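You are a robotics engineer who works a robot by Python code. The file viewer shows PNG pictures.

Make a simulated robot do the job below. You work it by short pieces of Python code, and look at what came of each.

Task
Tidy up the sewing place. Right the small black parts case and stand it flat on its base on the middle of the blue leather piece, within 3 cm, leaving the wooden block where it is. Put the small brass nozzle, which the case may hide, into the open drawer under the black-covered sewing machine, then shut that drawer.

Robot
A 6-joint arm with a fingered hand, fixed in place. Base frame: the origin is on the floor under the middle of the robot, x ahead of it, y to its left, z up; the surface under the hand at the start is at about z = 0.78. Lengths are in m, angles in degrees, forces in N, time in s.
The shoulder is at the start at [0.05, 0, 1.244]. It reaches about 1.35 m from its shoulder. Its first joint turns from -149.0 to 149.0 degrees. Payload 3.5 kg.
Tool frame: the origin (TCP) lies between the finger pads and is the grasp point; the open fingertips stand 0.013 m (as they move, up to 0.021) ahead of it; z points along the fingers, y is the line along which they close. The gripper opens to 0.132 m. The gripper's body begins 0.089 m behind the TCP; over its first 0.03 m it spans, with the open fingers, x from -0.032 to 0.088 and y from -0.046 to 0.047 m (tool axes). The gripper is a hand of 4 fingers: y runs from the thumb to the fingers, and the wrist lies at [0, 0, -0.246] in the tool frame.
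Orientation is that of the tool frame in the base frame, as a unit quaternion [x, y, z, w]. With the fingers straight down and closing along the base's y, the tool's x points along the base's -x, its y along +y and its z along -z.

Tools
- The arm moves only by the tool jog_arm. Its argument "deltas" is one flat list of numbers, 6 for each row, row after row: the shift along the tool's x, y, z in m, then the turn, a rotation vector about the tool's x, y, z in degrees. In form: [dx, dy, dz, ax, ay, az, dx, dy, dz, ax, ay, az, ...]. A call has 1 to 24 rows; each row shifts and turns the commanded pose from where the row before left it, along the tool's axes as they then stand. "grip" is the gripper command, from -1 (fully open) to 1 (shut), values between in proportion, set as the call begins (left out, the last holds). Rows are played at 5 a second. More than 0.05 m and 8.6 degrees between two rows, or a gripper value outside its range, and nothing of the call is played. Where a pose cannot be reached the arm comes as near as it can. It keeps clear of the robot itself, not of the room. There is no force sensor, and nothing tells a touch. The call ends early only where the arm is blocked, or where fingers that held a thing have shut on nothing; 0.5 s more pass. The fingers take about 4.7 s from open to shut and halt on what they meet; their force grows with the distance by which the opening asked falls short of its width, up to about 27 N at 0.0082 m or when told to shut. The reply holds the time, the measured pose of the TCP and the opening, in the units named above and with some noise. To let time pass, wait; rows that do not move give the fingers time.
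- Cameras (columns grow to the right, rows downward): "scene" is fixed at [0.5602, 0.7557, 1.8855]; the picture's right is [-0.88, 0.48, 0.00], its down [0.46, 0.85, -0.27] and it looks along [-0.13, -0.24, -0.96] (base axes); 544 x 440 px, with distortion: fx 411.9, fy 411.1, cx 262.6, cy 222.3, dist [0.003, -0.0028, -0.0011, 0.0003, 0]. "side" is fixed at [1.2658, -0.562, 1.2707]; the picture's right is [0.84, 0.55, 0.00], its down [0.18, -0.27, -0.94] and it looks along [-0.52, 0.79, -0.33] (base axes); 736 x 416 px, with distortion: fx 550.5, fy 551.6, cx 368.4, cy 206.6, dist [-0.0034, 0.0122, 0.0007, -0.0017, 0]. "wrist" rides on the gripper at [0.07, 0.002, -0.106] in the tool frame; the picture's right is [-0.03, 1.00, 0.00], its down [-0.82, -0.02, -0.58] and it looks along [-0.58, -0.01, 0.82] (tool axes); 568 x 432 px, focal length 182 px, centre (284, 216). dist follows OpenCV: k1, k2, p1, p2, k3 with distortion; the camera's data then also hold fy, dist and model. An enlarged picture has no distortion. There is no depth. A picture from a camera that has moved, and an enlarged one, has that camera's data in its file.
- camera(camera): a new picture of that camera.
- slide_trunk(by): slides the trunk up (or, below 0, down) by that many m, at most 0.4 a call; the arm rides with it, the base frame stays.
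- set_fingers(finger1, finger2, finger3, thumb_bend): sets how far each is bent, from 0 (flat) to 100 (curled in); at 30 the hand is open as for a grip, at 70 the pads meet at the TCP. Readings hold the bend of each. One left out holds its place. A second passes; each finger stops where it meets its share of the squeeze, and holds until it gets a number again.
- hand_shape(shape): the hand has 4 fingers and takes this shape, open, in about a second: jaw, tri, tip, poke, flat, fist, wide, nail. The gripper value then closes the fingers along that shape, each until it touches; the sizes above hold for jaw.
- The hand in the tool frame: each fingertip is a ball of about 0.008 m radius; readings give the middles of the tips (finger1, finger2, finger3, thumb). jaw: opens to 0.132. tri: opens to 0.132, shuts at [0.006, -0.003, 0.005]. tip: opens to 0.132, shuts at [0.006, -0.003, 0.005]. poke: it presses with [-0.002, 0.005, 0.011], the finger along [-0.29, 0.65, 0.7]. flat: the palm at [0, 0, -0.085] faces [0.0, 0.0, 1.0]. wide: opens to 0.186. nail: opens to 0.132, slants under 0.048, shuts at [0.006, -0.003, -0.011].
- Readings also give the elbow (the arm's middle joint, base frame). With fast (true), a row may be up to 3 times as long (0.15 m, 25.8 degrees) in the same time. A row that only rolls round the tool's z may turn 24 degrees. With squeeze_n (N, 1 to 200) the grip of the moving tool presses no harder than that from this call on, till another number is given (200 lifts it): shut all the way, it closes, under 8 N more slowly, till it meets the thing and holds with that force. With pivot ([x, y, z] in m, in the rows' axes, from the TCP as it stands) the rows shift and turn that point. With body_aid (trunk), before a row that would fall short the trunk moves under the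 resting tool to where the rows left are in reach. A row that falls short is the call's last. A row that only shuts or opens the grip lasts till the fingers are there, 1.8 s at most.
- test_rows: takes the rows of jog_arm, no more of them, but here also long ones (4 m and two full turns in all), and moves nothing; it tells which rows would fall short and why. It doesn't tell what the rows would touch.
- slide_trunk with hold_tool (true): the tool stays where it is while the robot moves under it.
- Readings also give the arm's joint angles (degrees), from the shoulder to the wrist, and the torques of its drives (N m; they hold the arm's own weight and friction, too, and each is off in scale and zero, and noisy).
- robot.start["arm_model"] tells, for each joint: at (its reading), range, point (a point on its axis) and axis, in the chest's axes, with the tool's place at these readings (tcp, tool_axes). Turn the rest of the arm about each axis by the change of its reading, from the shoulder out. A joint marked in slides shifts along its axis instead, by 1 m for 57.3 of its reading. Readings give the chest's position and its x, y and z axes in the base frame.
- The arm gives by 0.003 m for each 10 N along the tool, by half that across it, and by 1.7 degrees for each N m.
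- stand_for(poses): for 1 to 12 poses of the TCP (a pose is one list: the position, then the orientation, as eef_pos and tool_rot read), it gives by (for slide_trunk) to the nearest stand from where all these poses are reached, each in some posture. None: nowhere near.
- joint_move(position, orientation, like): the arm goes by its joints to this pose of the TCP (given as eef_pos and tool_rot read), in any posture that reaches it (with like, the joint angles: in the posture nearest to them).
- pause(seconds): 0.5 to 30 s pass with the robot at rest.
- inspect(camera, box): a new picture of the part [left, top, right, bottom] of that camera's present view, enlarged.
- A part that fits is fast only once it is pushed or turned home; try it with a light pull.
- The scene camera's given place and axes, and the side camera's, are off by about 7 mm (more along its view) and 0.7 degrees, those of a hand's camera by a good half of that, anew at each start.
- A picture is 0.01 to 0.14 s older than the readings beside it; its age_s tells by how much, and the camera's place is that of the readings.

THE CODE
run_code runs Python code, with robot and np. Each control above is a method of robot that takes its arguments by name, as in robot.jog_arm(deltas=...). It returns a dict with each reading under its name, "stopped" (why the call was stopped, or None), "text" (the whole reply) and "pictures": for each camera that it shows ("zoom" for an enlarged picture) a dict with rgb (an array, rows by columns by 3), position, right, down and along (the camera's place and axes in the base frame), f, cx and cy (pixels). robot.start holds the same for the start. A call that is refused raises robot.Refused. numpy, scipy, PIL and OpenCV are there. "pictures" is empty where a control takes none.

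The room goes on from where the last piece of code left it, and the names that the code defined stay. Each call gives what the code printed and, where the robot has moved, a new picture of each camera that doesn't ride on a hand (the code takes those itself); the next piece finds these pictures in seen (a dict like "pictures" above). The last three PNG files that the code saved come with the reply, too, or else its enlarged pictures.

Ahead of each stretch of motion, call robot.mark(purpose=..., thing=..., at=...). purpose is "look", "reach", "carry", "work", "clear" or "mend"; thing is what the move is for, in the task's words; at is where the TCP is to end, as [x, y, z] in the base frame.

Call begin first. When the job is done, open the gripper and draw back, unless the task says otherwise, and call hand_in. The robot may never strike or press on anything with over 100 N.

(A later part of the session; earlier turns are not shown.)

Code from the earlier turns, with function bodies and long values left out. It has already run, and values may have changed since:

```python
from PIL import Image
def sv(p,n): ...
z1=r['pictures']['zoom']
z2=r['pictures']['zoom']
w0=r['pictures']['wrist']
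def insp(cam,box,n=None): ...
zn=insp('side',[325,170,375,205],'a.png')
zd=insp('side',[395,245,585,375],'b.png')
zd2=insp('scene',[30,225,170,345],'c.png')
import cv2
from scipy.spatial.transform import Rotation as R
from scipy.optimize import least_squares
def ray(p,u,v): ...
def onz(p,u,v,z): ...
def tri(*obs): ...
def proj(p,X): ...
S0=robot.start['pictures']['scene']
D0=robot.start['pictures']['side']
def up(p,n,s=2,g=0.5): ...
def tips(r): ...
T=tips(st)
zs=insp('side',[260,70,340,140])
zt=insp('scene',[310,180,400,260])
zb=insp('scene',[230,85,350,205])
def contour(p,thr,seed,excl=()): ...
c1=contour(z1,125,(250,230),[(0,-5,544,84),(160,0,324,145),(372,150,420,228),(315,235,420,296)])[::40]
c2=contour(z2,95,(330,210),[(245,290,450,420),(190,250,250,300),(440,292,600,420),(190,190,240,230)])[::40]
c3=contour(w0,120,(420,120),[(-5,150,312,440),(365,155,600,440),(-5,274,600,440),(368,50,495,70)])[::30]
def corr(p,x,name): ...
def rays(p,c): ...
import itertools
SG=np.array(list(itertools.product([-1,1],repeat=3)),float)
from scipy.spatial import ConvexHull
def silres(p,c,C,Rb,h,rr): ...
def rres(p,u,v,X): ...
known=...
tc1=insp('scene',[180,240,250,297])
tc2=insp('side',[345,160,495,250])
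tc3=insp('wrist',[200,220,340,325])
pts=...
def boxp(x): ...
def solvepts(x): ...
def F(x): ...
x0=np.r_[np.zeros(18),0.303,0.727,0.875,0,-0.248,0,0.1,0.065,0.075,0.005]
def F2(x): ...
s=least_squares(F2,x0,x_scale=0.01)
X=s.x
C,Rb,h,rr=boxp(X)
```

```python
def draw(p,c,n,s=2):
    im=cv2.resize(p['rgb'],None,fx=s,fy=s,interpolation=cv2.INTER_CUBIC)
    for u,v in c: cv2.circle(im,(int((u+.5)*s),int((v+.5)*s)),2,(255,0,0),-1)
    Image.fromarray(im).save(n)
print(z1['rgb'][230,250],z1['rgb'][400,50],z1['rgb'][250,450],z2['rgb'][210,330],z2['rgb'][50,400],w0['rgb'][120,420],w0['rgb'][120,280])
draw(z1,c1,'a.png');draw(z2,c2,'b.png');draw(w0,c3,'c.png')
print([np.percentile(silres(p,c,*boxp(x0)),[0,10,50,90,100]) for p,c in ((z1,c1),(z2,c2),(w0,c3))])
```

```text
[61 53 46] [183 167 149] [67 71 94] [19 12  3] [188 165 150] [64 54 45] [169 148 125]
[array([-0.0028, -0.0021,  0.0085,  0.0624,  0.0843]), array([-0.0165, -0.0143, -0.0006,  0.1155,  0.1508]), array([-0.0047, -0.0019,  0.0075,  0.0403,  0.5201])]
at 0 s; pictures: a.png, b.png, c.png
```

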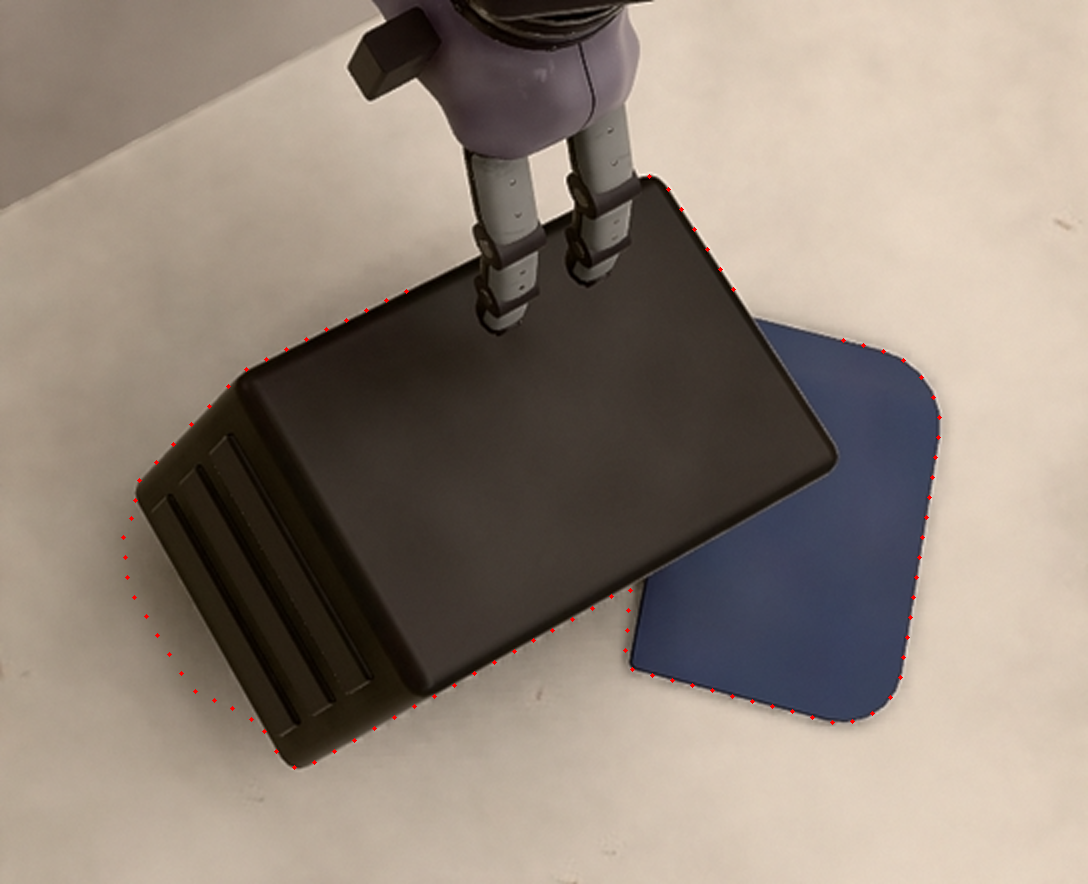

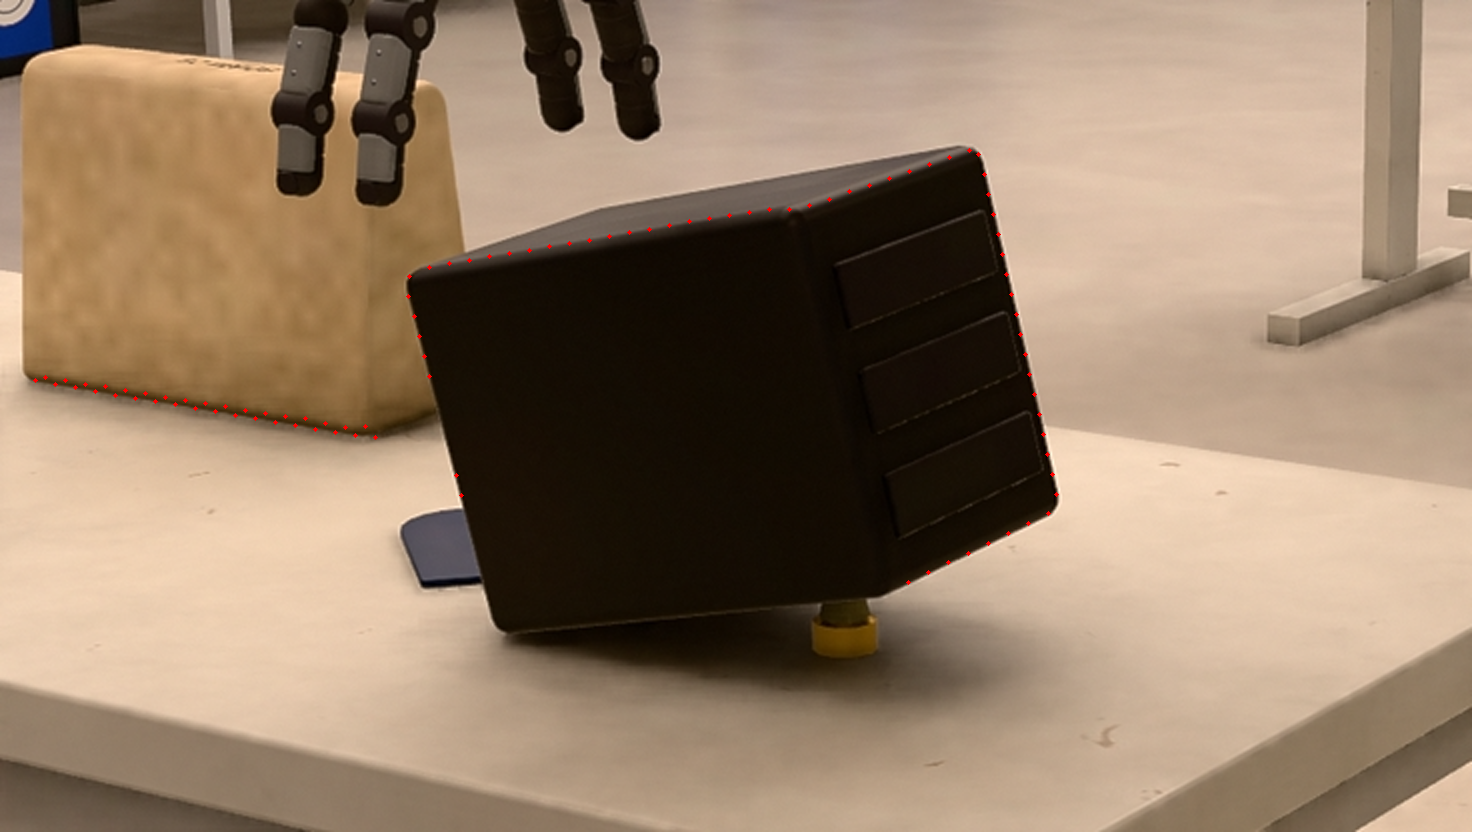

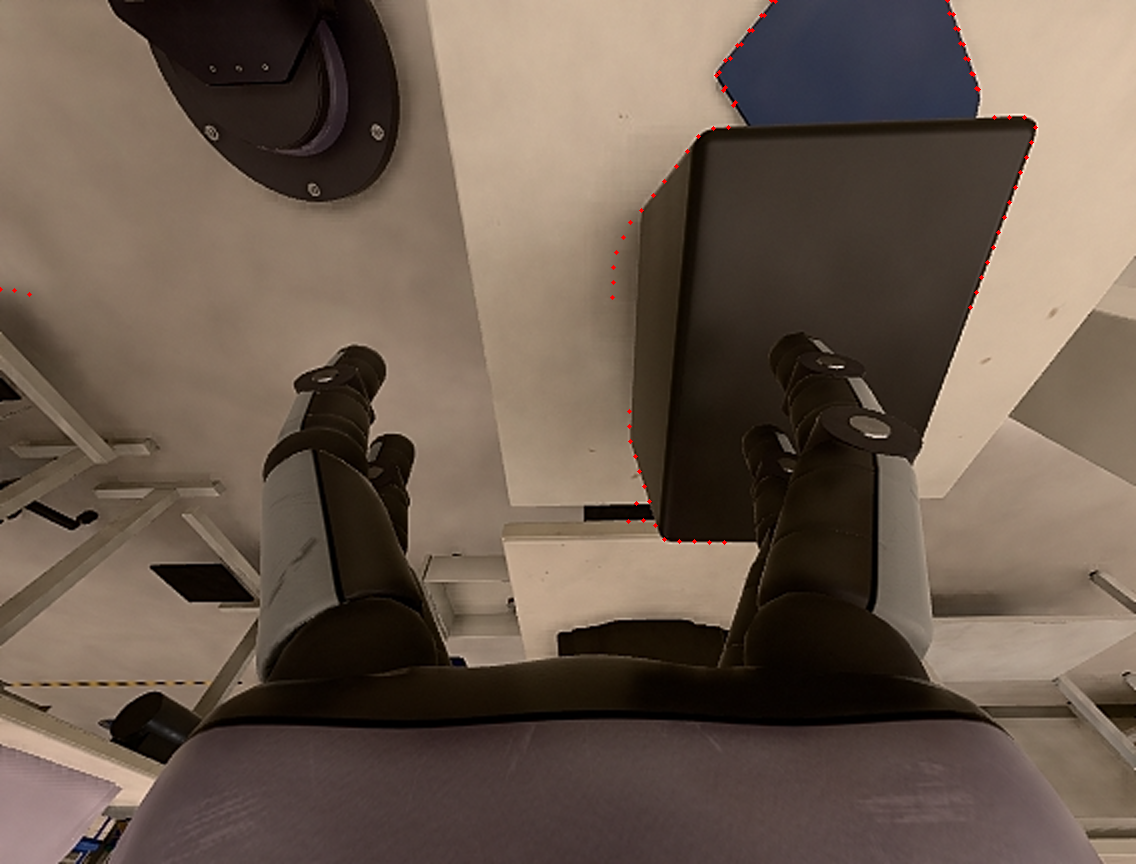

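```python
from scipy.ndimage import map_coordinates
def snap(p,segs,n=7,w=3,s=2):
    g=cv2.GaussianBlur(p['rgb'].astype(np.float32),(0,0),0.7);out=[]
    for a,b in segs:
        a=np.array(a)/s-0.25;b=np.array(b)/s-0.25;e=(b-a)/np.linalg.norm(b-a);nn=np.array([-e[1],e[0]])
        for t in np.linspace(0.1,0.9,n):
            q=a+t*(b-a);ss=np.arange(-w,w+.01,0.1);pr=0
            for k in (-2,-1,0,1,2):
                P=q+np.outer(ss,nn)+k*e
                pr=pr+np.stack([map_coordinates(g[...,c],[P[:,1],P[:,0]],order=3,prefilter=False) for c in range(3)],1)
            d=np.linalg.norm(np.gradient(pr,axis=0),axis=1);out.append(q+ss[d.argmax()]*nn)
    return np.array(out)
c1=np.r_[snap(z1,[((243,372),(470,261)),((238,378),(138,488)),((137,498),(283,758)),((305,766),(630,585)),((660,572),(830,472)),((836,452),(668,186))]),np.array([[653,177],[836,462],[136,493],[295,767]])/2-.25]
c2=np.r_[snap(z2,[((415,270),(595,208)),((610,206),(960,146)),((982,158),(1057,497)),((1052,513),(890,593)),((408,285),(492,620)),((520,631),(800,605))]),np.array([[976,149],[1056,508],[409,274],[498,629]])/2-.25]
c3=np.r_[snap(w0,[((710,128),(1020,117)),((1034,132),(932,410)),((698,136),(643,208)),((640,215),(632,435)),((633,450),(662,535)),((668,540),(750,541))]),np.array([[1033,120],[703,131]])/2-.25]
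pts['m7']=(pts['m7'][0][:2]+[(w0,'wrist',526,156.5)],'t1')
pts['m6']=(pts['m6'][0][:2]+[(w0,'wrist',493,179.5)],'t1')
s=least_squares(F2,x0,x_scale=0.01);X=s.x
print(s.cost,X[:18]);C,Rb,h,rr=boxp(X);print(C,np.degrees(X[21:24]),2*h,rr)
print(C+(SG*h)@Rb.T)
for k,v in solvepts(X).items():print(k,v)
for p,n,c in ((z1,'scene',c1),(z2,'side',c2),(w0,'wrist',c3)): print(n,np.percentile(silres(corr(p,X,n),c,C,Rb,h,rr),[0,10,50,90,100]))
print([np.linalg.norm(rres(corr(p,X,n),u,v,Q)).round(4) for p,n,u,v,Q in known])
```

```text
17.705190436454984 [-0.0009 -0.0023 -0.0067  0.0034 -0.0032  0.0035  0.0032 -0.0024  0.0069 -0.0003 -0.003   0.0024 -0.0019  0.      0.0039 -0.0031  0.0032 -0.0045]
[0.3028 0.7243 0.88  ] [ -0.6572 -13.8505   2.0175] [0.197  0.129  0.1497] 0.005711155300518482
[[0.2249 0.6634 0.7816]
 [0.189  0.6585 0.9269]
 [0.2253 0.7923 0.786 ]
 [0.1894 0.7874 0.9313]
 [0.4162 0.6612 0.8287]
 [0.3803 0.6563 0.974 ]
 [0.4166 0.7901 0.8332]
 [0.3807 0.7853 0.9785]]
m1 (array([0.4612, 0.6283, 0.782 ]), array([0.0001, 0.0001]))
m2 (array([0.6293, 0.5905, 0.7824]), array([0.0002, 0.0001, 0.0002]))
m3 (array([0.6915, 0.5632, 0.7828]), array([0.0003, 0.0002, 0.0003]))
m4 (array([0.6659, 0.6242, 0.7827]), array([0.0001, 0.0001]))
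m5 (array([0.6829, 0.6413, 0.7828]), array([0.0001, 0.0001]))
m6 (array([0.362 , 1.0081, 0.7815]), array([0.0007, 0.0007, 0.0007]))
m7 (array([0.317 , 1.0373, 0.7825]), array([0.0004, 0.0016, 0.0013]))
c2 (array([0.6211, 0.5035, 0.7738]), array([0.0001, 0.0004, 0.0004]))
bob2 (array([0.9513, 0.4721, 0.6888]), array([0.0001, 0.0001, 0.0002]))
bob1 (array([0.8515, 0.4657, 0.6883]), array([0.0004, 0.0004]))
bo1 (array([ 0.1075, -0.1886,  0.0476]), array([0.0001, 0.0001]))
bo2 (array([ 0.2177, -0.0088,  0.0376]), array([0.0003, 0.0003]))
bo3 (array([0.1163, 0.184 , 0.0468]), array([0.0002, 0.0002]))
scene [-0.0008 -0.0004  0.0001  0.0003  0.0004]
side [-0.0022 -0.0004 -0.      0.0004  0.0005]
wrist [-0.0039 -0.0007  0.      0.0006  0.0025]
[np.float64(0.001), np.float64(0.0007), np.float64(0.0004), np.float64(0.002), np.float64(0.0014), np.float64(0.0013), np.float64(0.0011)]
at 0 s; pictures: none, as the robot has not moved
```

```python
ZT=0.782
cz1=corr(z1,X,'scene');cw0=corr(w0,X,'wrist');cS=corr(S0,X,'scene');cD=corr(D0,X,'side')
A=onz(cz1,316.5,332,ZT+.004);B=onz(cw0,359,37.5,ZT+.004)
E=[onz(cz1,u/2,v/2,ZT+.004) for u,v in [(757,319),(880,350),(938,440),(902,670),(830,719),(646,581)]]
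e1=(A-B)/np.linalg.norm(A-B);e2=np.cross([0,0,1],e1)
print(A,B,np.linalg.norm(A-B),[(round((q-B)@e1,4),round((q-B)@e2,4)) for q in E])
LC=(A+B)/2+e2*np.mean([(E[2]-B)@e2,(E[3]-B)@e2])/2;print('leather centre',LC)
print('block',onz(corr(z2,X,'side'),185,217,ZT),onz(corr(z2,X,'side'),12,189,ZT),onz(cS,500,302,ZT))
print('nozzle',onz(corr(zn,X,'side'),360,245,ZT))
from scipy.spatial.transform import Slerp
cmd=[np.array([0.2736,0.6100,0.9978]),R.from_quat([0,1,0,0])]
def bez(P,t):
    P=[np.array(p,float) for p in P]
    while len(P)>1:P=[(1-t)*a+t*b for a,b in zip(P,P[1:])]
    return P[0]
def plan(ctrl,R1,step=0.035,rstep=7,rwin=(0,1),start=None,nmin=3,ramp=0.25):
    p0,R0=start or cmd
    ts=np.linspace(0,1,400);Q=np.array([bez([p0]+list(ctrl),t) for t in ts])
    L=np.r_[0,np.cumsum(np.linalg.norm(np.diff(Q,axis=0),axis=1))]+ts*1e-9
    sl=Slerp([0,1],R.concatenate([R0,R1]))
    tt=np.linspace(0,1,1001);v=np.minimum(1,np.minimum(tt,1-tt)/ramp)+0.08;S=np.r_[0,np.cumsum(v[1:])];S/=S[-1]
    for n in range(nmin,200):
        ss=np.interp(np.arange(n+1)/n,tt,S)
        P=np.stack([np.interp(ss*L[-1],L,Q[:,k]) for k in range(3)],1)
        u=np.clip((ss-rwin[0])/(rwin[1]-rwin[0]),0,1);u=0.5*u+0.5*u*u*(3-2*u);Rs=sl(u)
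        if np.linalg.norm(np.diff(P,axis=0),axis=1).max()<=step and np.degrees((Rs[:-1].inv()*Rs[1:]).magnitude()).max()<=rstep:break
    return [(P[i],Rs[i]) for i in range(1,n+1)]
def rows(poses,start=None):
    p,Rr=start or cmd;out=[]
    for q,Rq in poses:
        out+=list(Rr.inv().apply(q-p))+list(np.degrees((Rr.inv()*Rq).as_rotvec()));p,Rr=q,Rq
    return [float(round(a,6)) for a in out]
def show(r):
    print({k:r[k] for k in r if k not in('text','pictures','chest axes','chest_axes')})
def go(poses,**kw):
    global last
    for i in range(0,len(poses),24):
        ch=poses[i:i+24];last=robot.jog_arm(deltas=rows(ch),**kw);cmd[:]=ch[-1]
        err=np.array(last['eef_pos'])-cmd[0]
        print('t',last['t'],'pos',last['eef_pos'],'err',err,'rot err',np.degrees((R.from_quat(last['tool_rot'])*cmd[1].inv()).as_rotvec()),'gap',last['finger_gap'],'stopped',last['stopped'])
        if last['stopped'] or np.linalg.norm(err)>0.01:
            print(last['text']);break
    return last
Rg=R.from_matrix(Rb@np.diag([-1,1,-1]));top=C+Rb[:,2]*h[2];print(top)
pre=top+Rb[:,2]*0.02;G=top-Rb[:,2]*0.017
P1=plan([top+Rb[:,2]*0.05,pre],Rg,rwin=(0,.85))
print(len(P1),robot.test_rows(deltas=rows(P1+[(G,Rg)]))['text'])
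print(robot.test_rows(deltas=[0,0,0.2,0,0,0])['text'])
print(robot.stand_for(poses=[list(G)+list(Rg.as_quat()),[0.355,0.73,0.8,0,1,0,0]])['text'])
print(list(robot.start.keys()))
```

```text
[0.2605 0.821  0.786 ] [0.156  0.7062 0.786 ] 0.15520195752042937 [(np.float64(-0.0021), np.float64(0.0266)), (np.float64(-0.0016), np.float64(0.08)), (np.float64(0.0311), np.float64(0.1097)), (np.float64(0.1304), np.float64(0.1088)), (np.float64(0.1574), np.float64(0.0829)), (np.float64(0.1201), np.float64(-0.0006))]
leather centre [0.1679 0.8004 0.786 ]
block [-0.035  0.888  0.782] [-0.2587  0.883   0.782 ] [-0.0363  0.9706  0.782 ]
nozzle [0.3519 0.7275 0.782 ]
[0.2849 0.7219 0.9527]
5 would fall short: row 3, 4, 5, 6 (row 3: the arm can't take that pose from this posture; short by 0.03 m and 5.0 degrees; no clear posture reaches the last pose from here; with body_aid the robot looks for a place from which the rows are in reach)
fingertips at the last pose, as now bent (base frame): [[0.272, 0.797, 0.929], [0.307, 0.797, 0.938], [0.307, 0.649, 0.932], [0.272, 0.649, 0.924]]
would fall short: row 1 (row 1: the arm can't take that pose from this posture; short by 0.199 m and 0.0 degrees; the last pose is in reach with the trunk moved by -0.2 m; with body_aid the robot looks for a place from which the rows are in reach)
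fingertips at the last pose, as now bent (base frame): [[0.255, 0.684, 0.792], [0.291, 0.684, 0.792], [0.291, 0.536, 0.792], [0.255, 0.536, 0.792]]
by: None
['stopped', 'text', 't', 'eef_pos', 'tool_rot', 'finger_gap', 'shape', 'bend', 'fingertips', 'joint angles', 'joint torques', 'elbow', 'trunk travel left (down, up)', 'chest position', 'chest axes', 'pictures', 'arm_model']
at 0 s; pictures: scene, side
```

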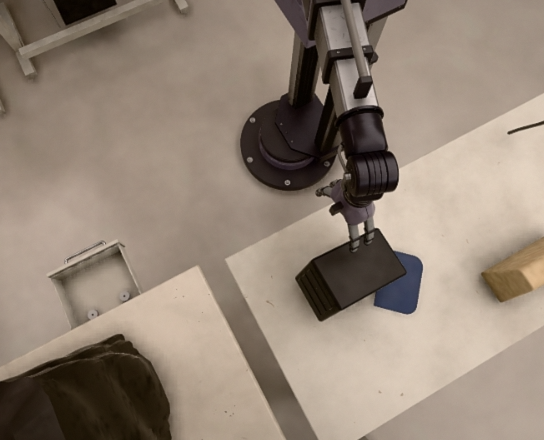

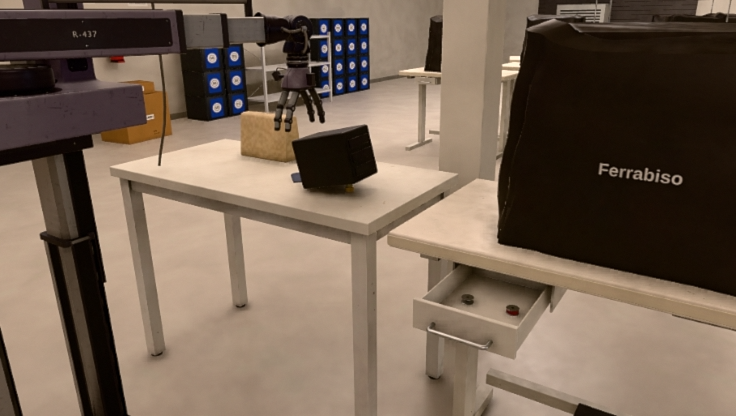

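```python
def tr(d,l=''):
    print(l,robot.test_rows(deltas=d)['text'].split('\n')[0])
for dz in (0.005,0.01,0.02,0.03,0.04,0.05,0.07,-0.02,-0.04): tr([0,0,dz,0,0,0],dz)
tr([0,0,0.01,0,0,0]*10,'10x1cm')
tr([0,0.03,0,0,0,0]*4,'y')
tr([0.03,0,0,0,0,0]*4,'x')
tr([0,0,0,0,3.5,0]*4,'roty')
tr([0,0,0,0,-3.5,0]*4,'roty-')
print(np.array(rows(P1)).reshape(-1,6))
print(robot.stand_for(poses=[list(G)+list(Rg.as_quat())])['text'])
print(robot.stand_for(poses=[[0.355,0.73,0.8,0,1,0,0]])['text'])
print(robot.stand_for(poses=[[0.9,0.39,0.7,0,1,0,0]])['text'])
```

```text
0.005 would fall short: row 1 (row 1: the arm can't take that pose from this posture; short by 0.005 m and 0.0 degrees; no clear posture reaches the last pose from here; with body_aid the robot looks for a place from which the rows are in reach)
0.01 would fall short: row 1 (row 1: the arm can't take that pose from this posture; short by 0.01 m and 0.0 degrees; no clear posture reaches the last pose from here; with body_aid the robot looks for a place from which the rows are in reach)
0.02 would fall short: row 1 (row 1: the arm can't take that pose from this posture; short by 0.02 m and 0.0 degrees; no clear posture reaches the last pose from here; with body_aid the robot looks for a place from which the rows are in reach)
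0.03 would fall short: row 1 (row 1: the arm can't take that pose from this posture; short by 0.029 m and 0.0 degrees; no clear posture reaches the last pose from here; with body_aid the robot looks for a place from which the rows are in reach)
0.04 would fall short: row 1 (row 1: the arm can't take that pose from this posture; short by 0.039 m and 0.0 degrees; no clear posture reaches the last pose from here; with body_aid the robot looks for a place from which the rows are in reach)
0.05 would fall short: row 1 (row 1: the arm can't take that pose from this posture; short by 0.049 m and 0.0 degrees; the last pose is in reach with the trunk moved by -0.05 m; with body_aid the robot looks for a place from which the rows are in reach)
0.07 would fall short: row 1 (row 1: the arm can't take that pose from this posture; short by 0.069 m and 0.0 degrees; no clear posture reaches the last pose from here; with body_aid the robot looks for a place from which the rows are in reach)
-0.02 would fall short: row 1 (row 1: the arm can't take that pose from this posture; short by 0.02 m and 0.0 degrees; no clear posture reaches the last pose from here; with body_aid the robot looks for a place from which the rows are in reach)
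-0.04 would fall short: row 1 (row 1: the arm can't take that pose from this posture; short by 0.041 m and 0.0 degrees; no clear posture reaches the last pose from here; with body_aid the robot looks for a place from which the rows are in reach)
10x1cm would fall short: row 1, 2, 3, 4, 5, 6, 7, 8, 9, 10 (row 1: the arm can't take that pose from this posture; short by 0.01 m and 0.0 degrees; the last pose is in reach with the trunk moved by -0.1 m; with body_aid the robot looks for a place from which the rows are in reach)
y every row is in reach
x every row is in reach
roty would fall short: row 3 (row 3: the arm can't take that pose from this posture; short by 0.002 m and 4.0 degrees; no clear posture reaches the last pose from here; it does with the tool turned by [0.0, -15.0, 0.0] degrees about the base axes; with body_aid the robot looks for a place from which the rows are in reach)
roty- would fall short: row 3 (row 3: the arm can't take that pose from this posture; short by 0.002 m and 4.0 degrees; no clear posture reaches the last pose from here; it does with the tool turned by [0.0, 15.0, 0.0] degrees about the base axes; with body_aid the robot looks for a place from which the rows are in reach)
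[[ 0.0001  0.0141 -0.0003 -0.1808 -1.2998  0.0385]
 [-0.0001  0.0309  0.0006 -0.6292 -4.5229  0.1338]
 [-0.0004  0.0314  0.0038 -0.7101 -5.1043  0.151 ]
 [-0.0004  0.0283  0.0117 -0.4081 -2.9335  0.0868]
 [ 0.0001  0.0059  0.0122  0.      0.      0.    ]]
by: None
by: None
by: None
at 0 s; pictures: scene, side
```

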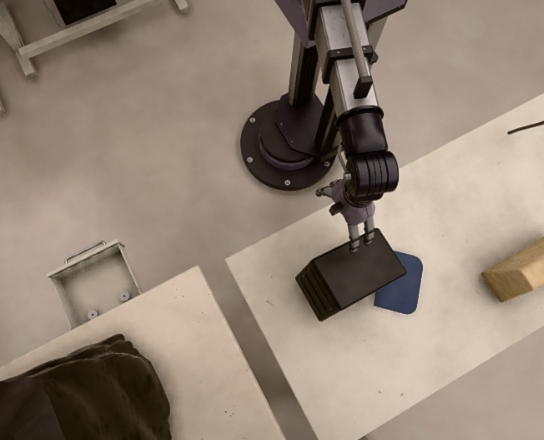

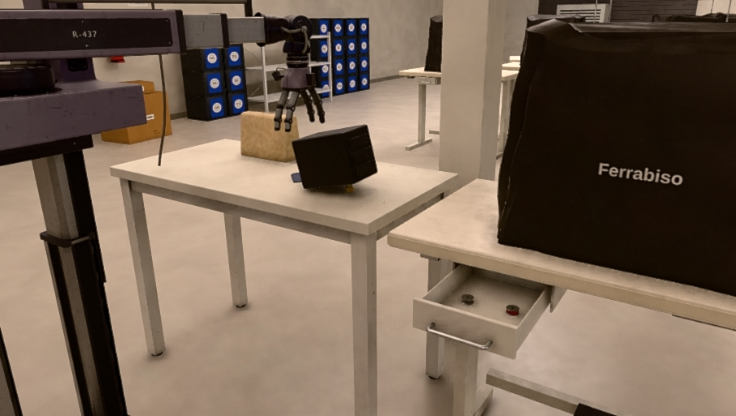

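```python
LW=0.2463
def planw(ctrl,R1,start=None,**kw):
    p0,R0=start or cmd; wz=p0[2]-LW*R0.apply([0,0,1])[2]
    P=plan([np.r_[np.array(c)[:2],p0[2]] for c in ctrl],R1,start=start,**kw)
    return [(np.r_[p[:2],wz+LW*Rr.apply([0,0,1])[2]],Rr) for p,Rr in P]
def trunk(by):
    global last
    last=robot.slide_trunk(by=float(by));cmd[0]=cmd[0]+[0,0,by]
    print('trunk t',last['t'],'pos',last['eef_pos'],'err',np.array(last['eef_pos'])-cmd[0],'gap',last['finger_gap'],'stopped',last['stopped'],'tq',last['joint torques'])
    return last
P1=planw([G],Rg,step=0.03,rstep=5)
t_=robot.test_rows(deltas=rows(P1))['text'];print(len(P1),t_)
if t_.startswith('every'):
    robot.mark(purpose='reach',thing='small black parts case',at=[float(a) for a in G])
    r=robot.hand_shape(shape='wide');print(r['text'])
    r=go(P1);print(r['text'])
    w1=robot.camera(camera='wrist')['pictures']['wrist']
    draw(w1,proj(corr(w1,X,'wrist'),C+(SG*h)@Rb.T),'a.png')
    zs1=insp('side',[255,70,405,205]);draw(zs1,proj(corr(zs1,X,'side'),tips(r)),'b.png')
```

```text
5 every row is in reach
fingertips at the last pose, as now bent (base frame): [[0.272, 0.797, 0.998], [0.307, 0.797, 1.007], [0.307, 0.649, 1.002], [0.272, 0.649, 0.993]]
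t: 0.9
eef_pos: [0.2744, 0.6096, 0.9977]
tool_rot: [0.0, 1.0, -0.001, 0.0]
finger_gap: 0.1853
shape: wide
bend: [3.0, 3.0, 3.0, 0.0]
fingertips: [[0.0176, 0.1012, -0.0119], [-0.0176, 0.1007, -0.0127], [-0.019, -0.1009, -0.0122], [0.0191, -0.1003, -0.0142]]
joint angles: [-69.9, 0.0, 5.0, 4.8, 0.0, -90.0, -20.1]
joint torques: [-0.07, -0.09, 0.2, 0.18, 0.03, -0.04, 0.04]
elbow: [0.2397, 0.5138, 1.2455]
trunk travel left (down, up): [-0.909, 0.061]
chest position: [0.0001, 0.0002, 1.2441]
chest axes: [[1.0, 0.0, 0.0], [0.0, 1.0, 0.0], [0.0, 0.0, 1.0]]
t 2.5 pos [0.2883, 0.722, 1.0043] err [-0.0006 -0.0004 -0.0008] rot err [0.0159 0.0795 0.0692] gap 0.1848 stopped None
t: 2.5
eef_pos: [0.2883, 0.722, 1.0043]
tool_rot: [0.003, 0.993, 0.017, 0.12]
finger_gap: 0.1848
shape: wide
bend: [3.0, 3.0, 3.0, 0.0]
fingertips: [[0.0176, 0.1012, -0.0119], [-0.0176, 0.1007, -0.0127], [-0.019, -0.1009, -0.0122], [0.018, -0.1014, -0.0143]]
joint angles: [-75.9, 0.0, 7.4, 7.3, -13.0, -84.8, -13.2]
joint torques: [0.15, -0.04, 0.19, 0.01, -0.28, 0.13, -0.03]
elbow: [0.2077, 0.6163, 1.2437]
joints allow a turn about the tool's z of: [180.0, -160.0]
trunk travel left (down, up): [-0.909, 0.061]
chest position: [0.0001, 0.0002, 1.2441]
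chest axes: [[1.0, 0.0, 0.0], [0.0, 1.0, 0.0], [0.0, 0.0, 1.0]]
at 3 s; pictures: scene, side, a.png, b.png
```

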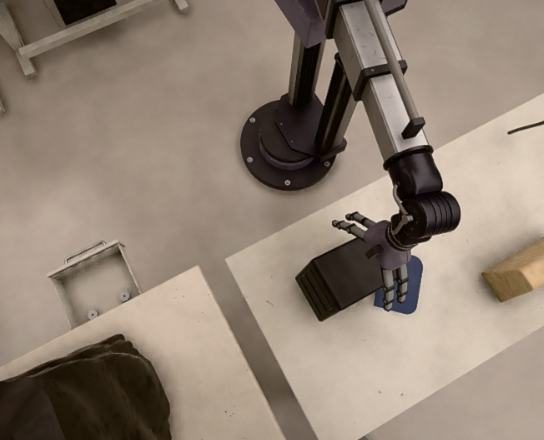

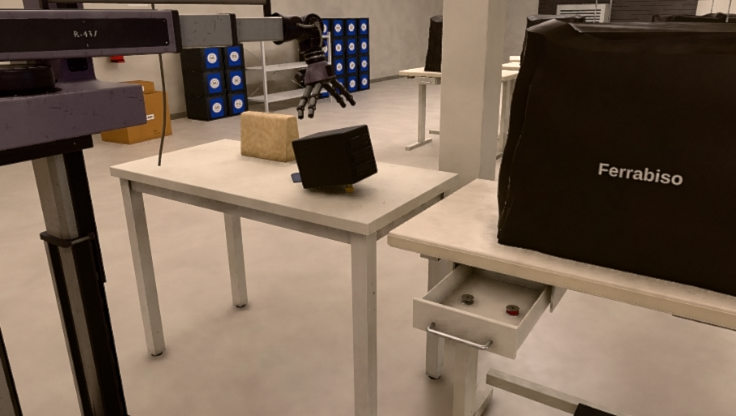

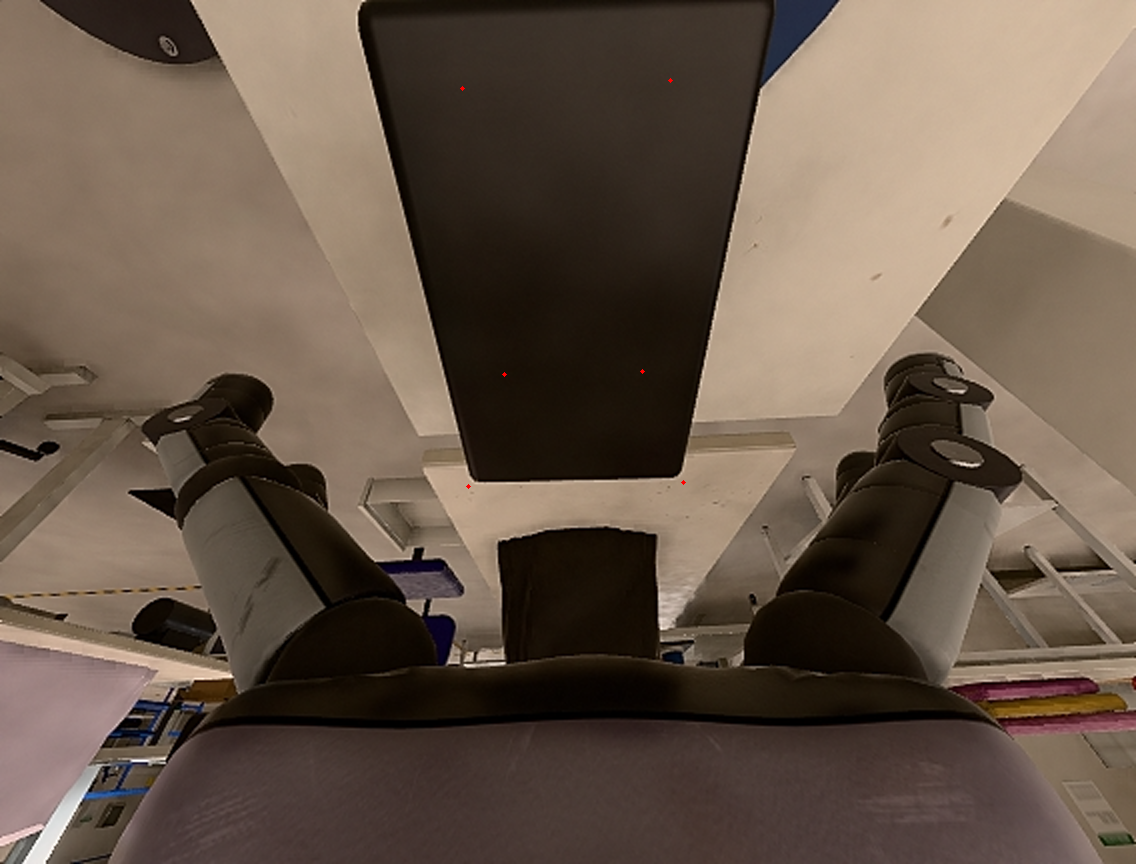

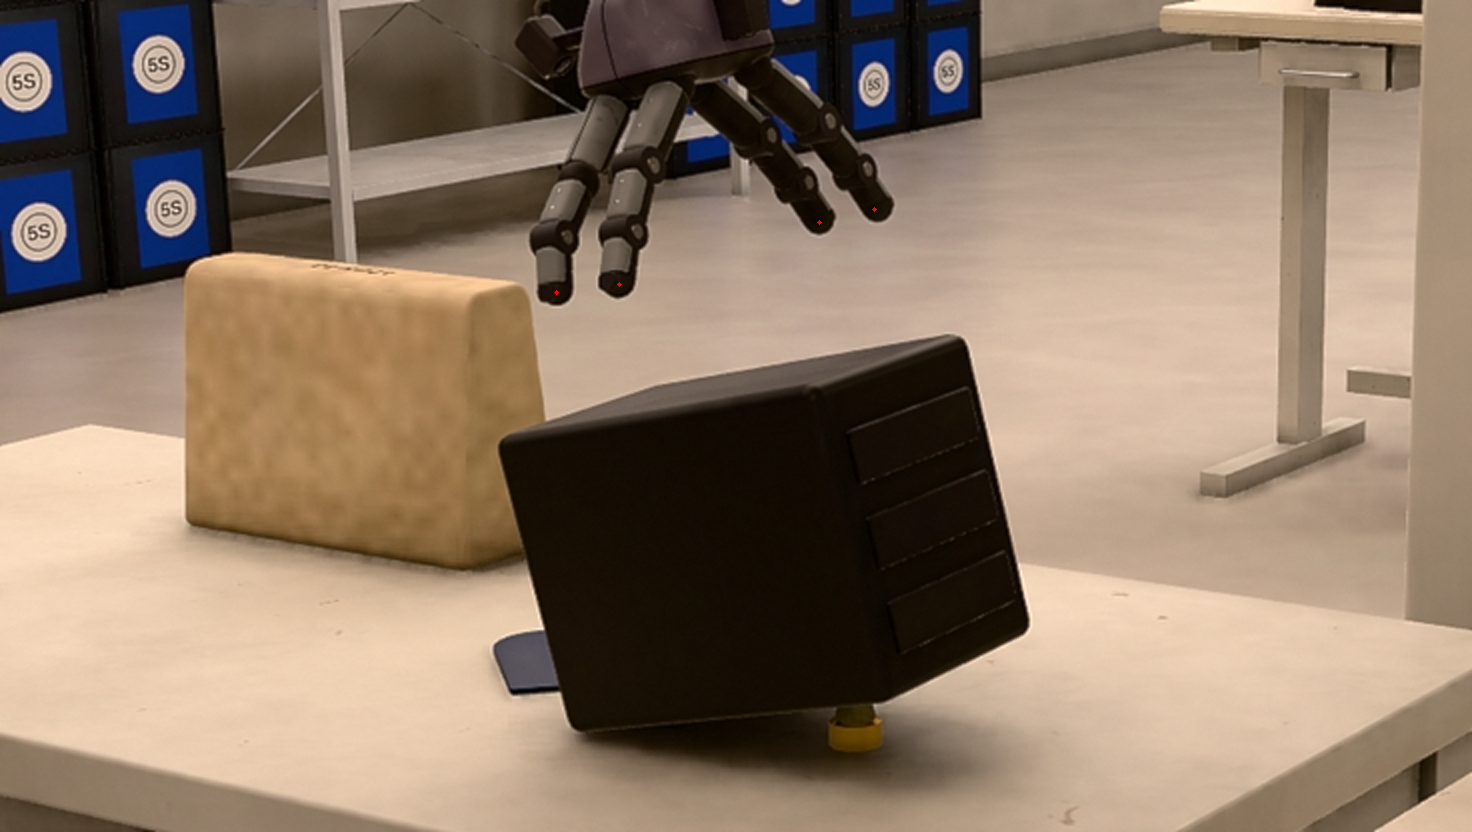

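```python
trunk(G[2]-cmd[0][2])
r=go([tuple(cmd)],grip=1);print(r['text'])
w2=robot.camera(camera='wrist')['pictures']['wrist'];up(w2,'a.png')
zs2=insp('side',[270,105,400,215]);up(zs2,'b.png')
zc2=insp('scene',[280,200,440,340]);up(zc2,'c.png')
```

```text
trunk t 3.7 pos [0.2878, 0.7232, 0.9345] err [-0.0011  0.0008 -0.0017] gap 0.1848 stopped None tq [-0.23, -0.07, -0.46, 0.11, -0.34, 0.1, 0.06]
t 6.6 pos [0.289, 0.7213, 0.9365] err [ 0.0001 -0.0011  0.0003] rot err [0.1296 0.079  0.083 ] gap 0.1271 stopped None
t: 6.6
eef_pos: [0.289, 0.7213, 0.9365]
tool_rot: [0.003, 0.993, 0.018, 0.12]
finger_gap: 0.1271
shape: wide
bend: [32.0, 32.0, 33.0, 31.0]
fingertips: [[0.0186, 0.0721, 0.0045], [-0.0181, 0.0718, 0.0049], [-0.0175, -0.0691, 0.0059], [0.0176, -0.0695, 0.0062]]
joint angles: [-75.9, 0.0, 7.4, 7.2, -13.0, -84.8, -13.2]
joint torques: [0.57, -0.08, -0.55, -0.42, 0.21, -0.26, 0.0]
elbow: [0.2057, 0.6172, 1.1756]
joints allow a turn about the tool's z of: [180.0, -160.0]
trunk travel left (down, up): [-0.84, 0.13]
chest position: [-0.0005, -0.0005, 1.1748]
chest axes: [[1.0, 0.0, 0.0002], [0.0, 1.0, 0.0005], [-0.0002, -0.0005, 1.0]]
at 7 s; pictures: scene, side, a.png, b.png, c.png
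```

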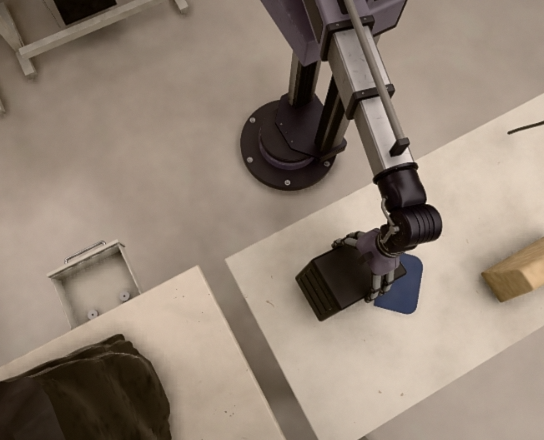

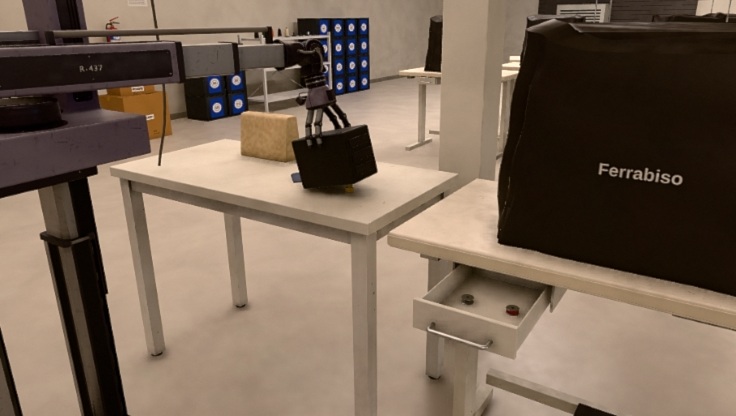

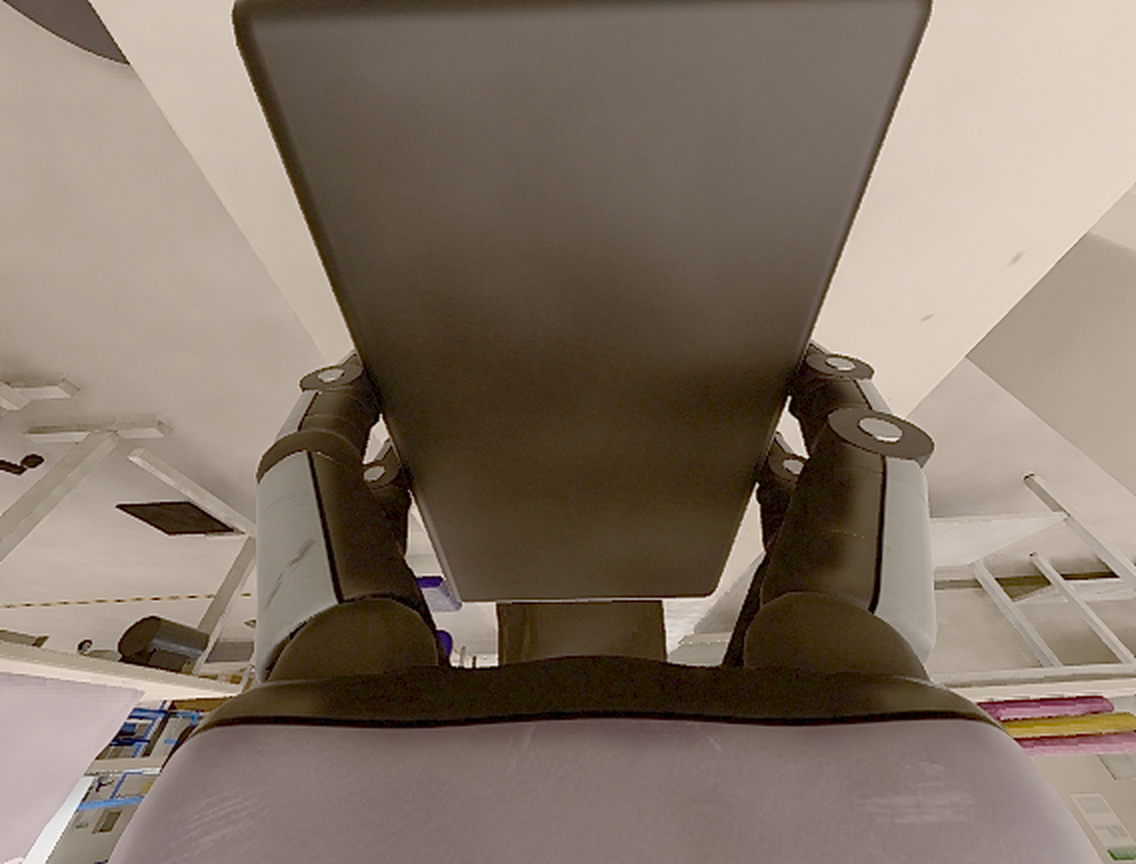

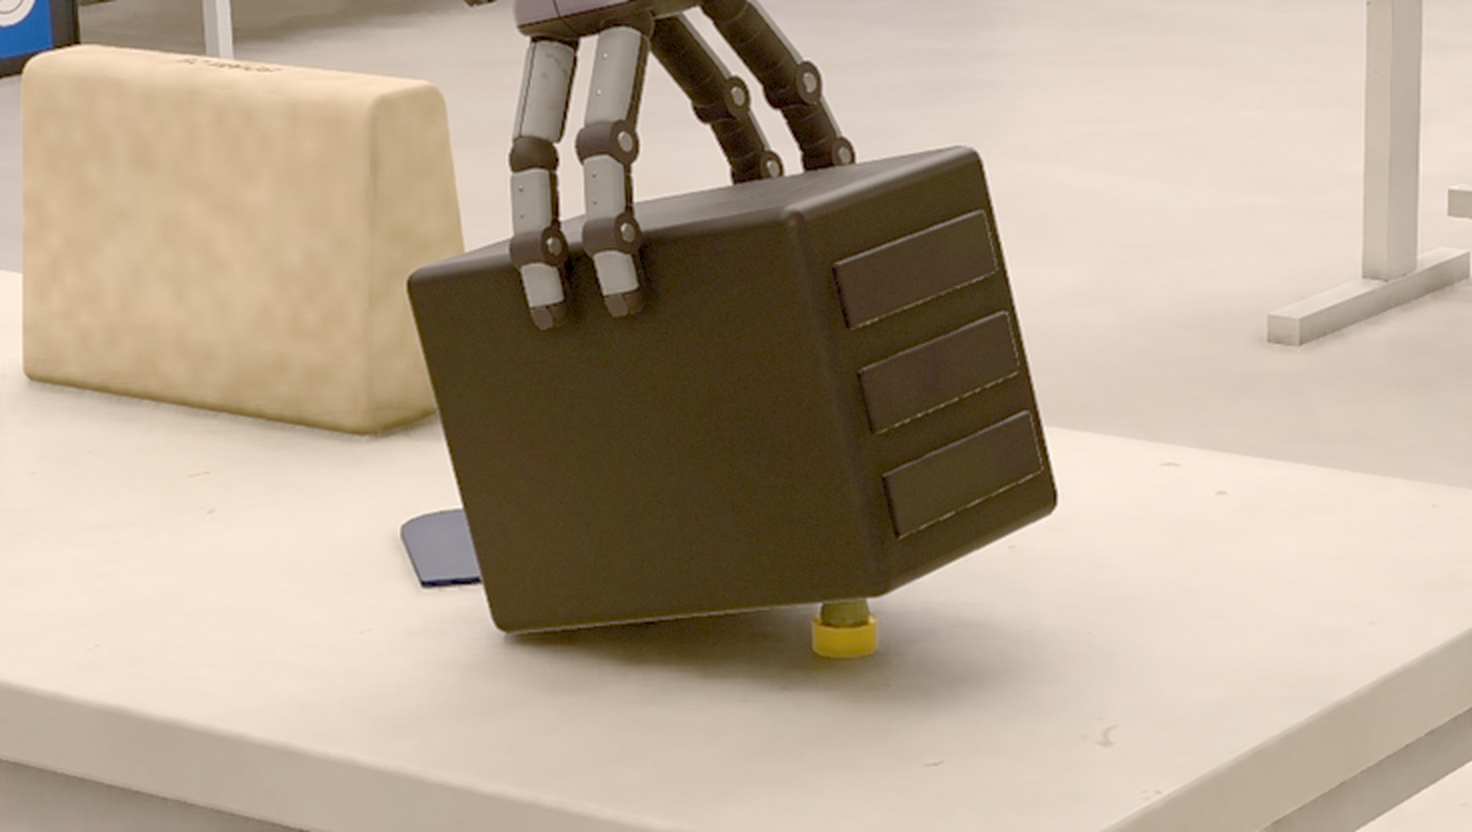

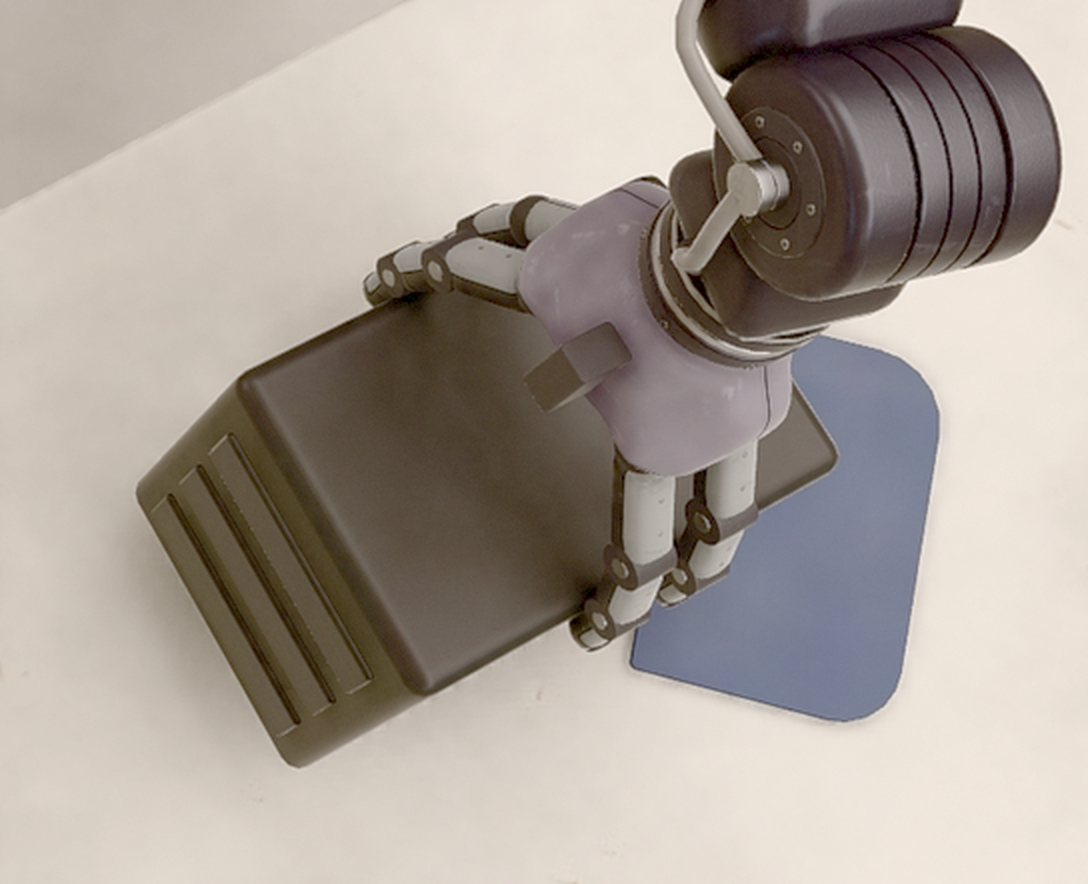

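```python
PL=np.r_[LC[:2],ZT+0.004+2*h[2]-0.017]
robot.mark(purpose='carry',thing='small black parts case',at=[float(a) for a in PL])
r=trunk(0.04);print(r['text'])
w3=robot.camera(camera='wrist')['pictures']['wrist'];up(w3,'a.png')
zs3=insp('side',[270,105,400,215]);up(zs3,'b.png')
zc3=insp('scene',[280,200,440,340]);up(zc3,'c.png')
```

```text
trunk t 7.8 pos [0.2881, 0.7238, 0.9767] err [-0.0008  0.0014  0.0005] gap 0.1271 stopped None tq [-0.01, -0.08, -0.29, -0.07, -0.97, 0.23, 0.02]
t: 7.8
eef_pos: [0.2881, 0.7238, 0.9767]
tool_rot: [0.003, 0.993, 0.015, 0.118]
finger_gap: 0.1271
shape: wide
bend: [32.0, 32.0, 33.0, 31.0]
fingertips: [[0.0186, 0.0721, 0.0045], [-0.0181, 0.0718, 0.0049], [-0.0175, -0.0691, 0.0059], [0.0176, -0.0695, 0.0062]]
joint angles: [-75.8, 0.0, 7.5, 7.3, -12.8, -84.9, -13.3]
joint torques: [-0.01, -0.08, -0.29, -0.07, -0.97, 0.23, 0.02]
elbow: [0.2038, 0.6168, 1.2144]
trunk travel left (down, up): [-0.88, 0.09]
chest position: [-0.0, 0.001, 1.2165]
chest axes: [[1.0, 0.0, -0.0003], [0.0, 1.0, -0.0008], [0.0003, 0.0008, 1.0]]
at 8 s; pictures: scene, side, a.png, b.png, c.png
```

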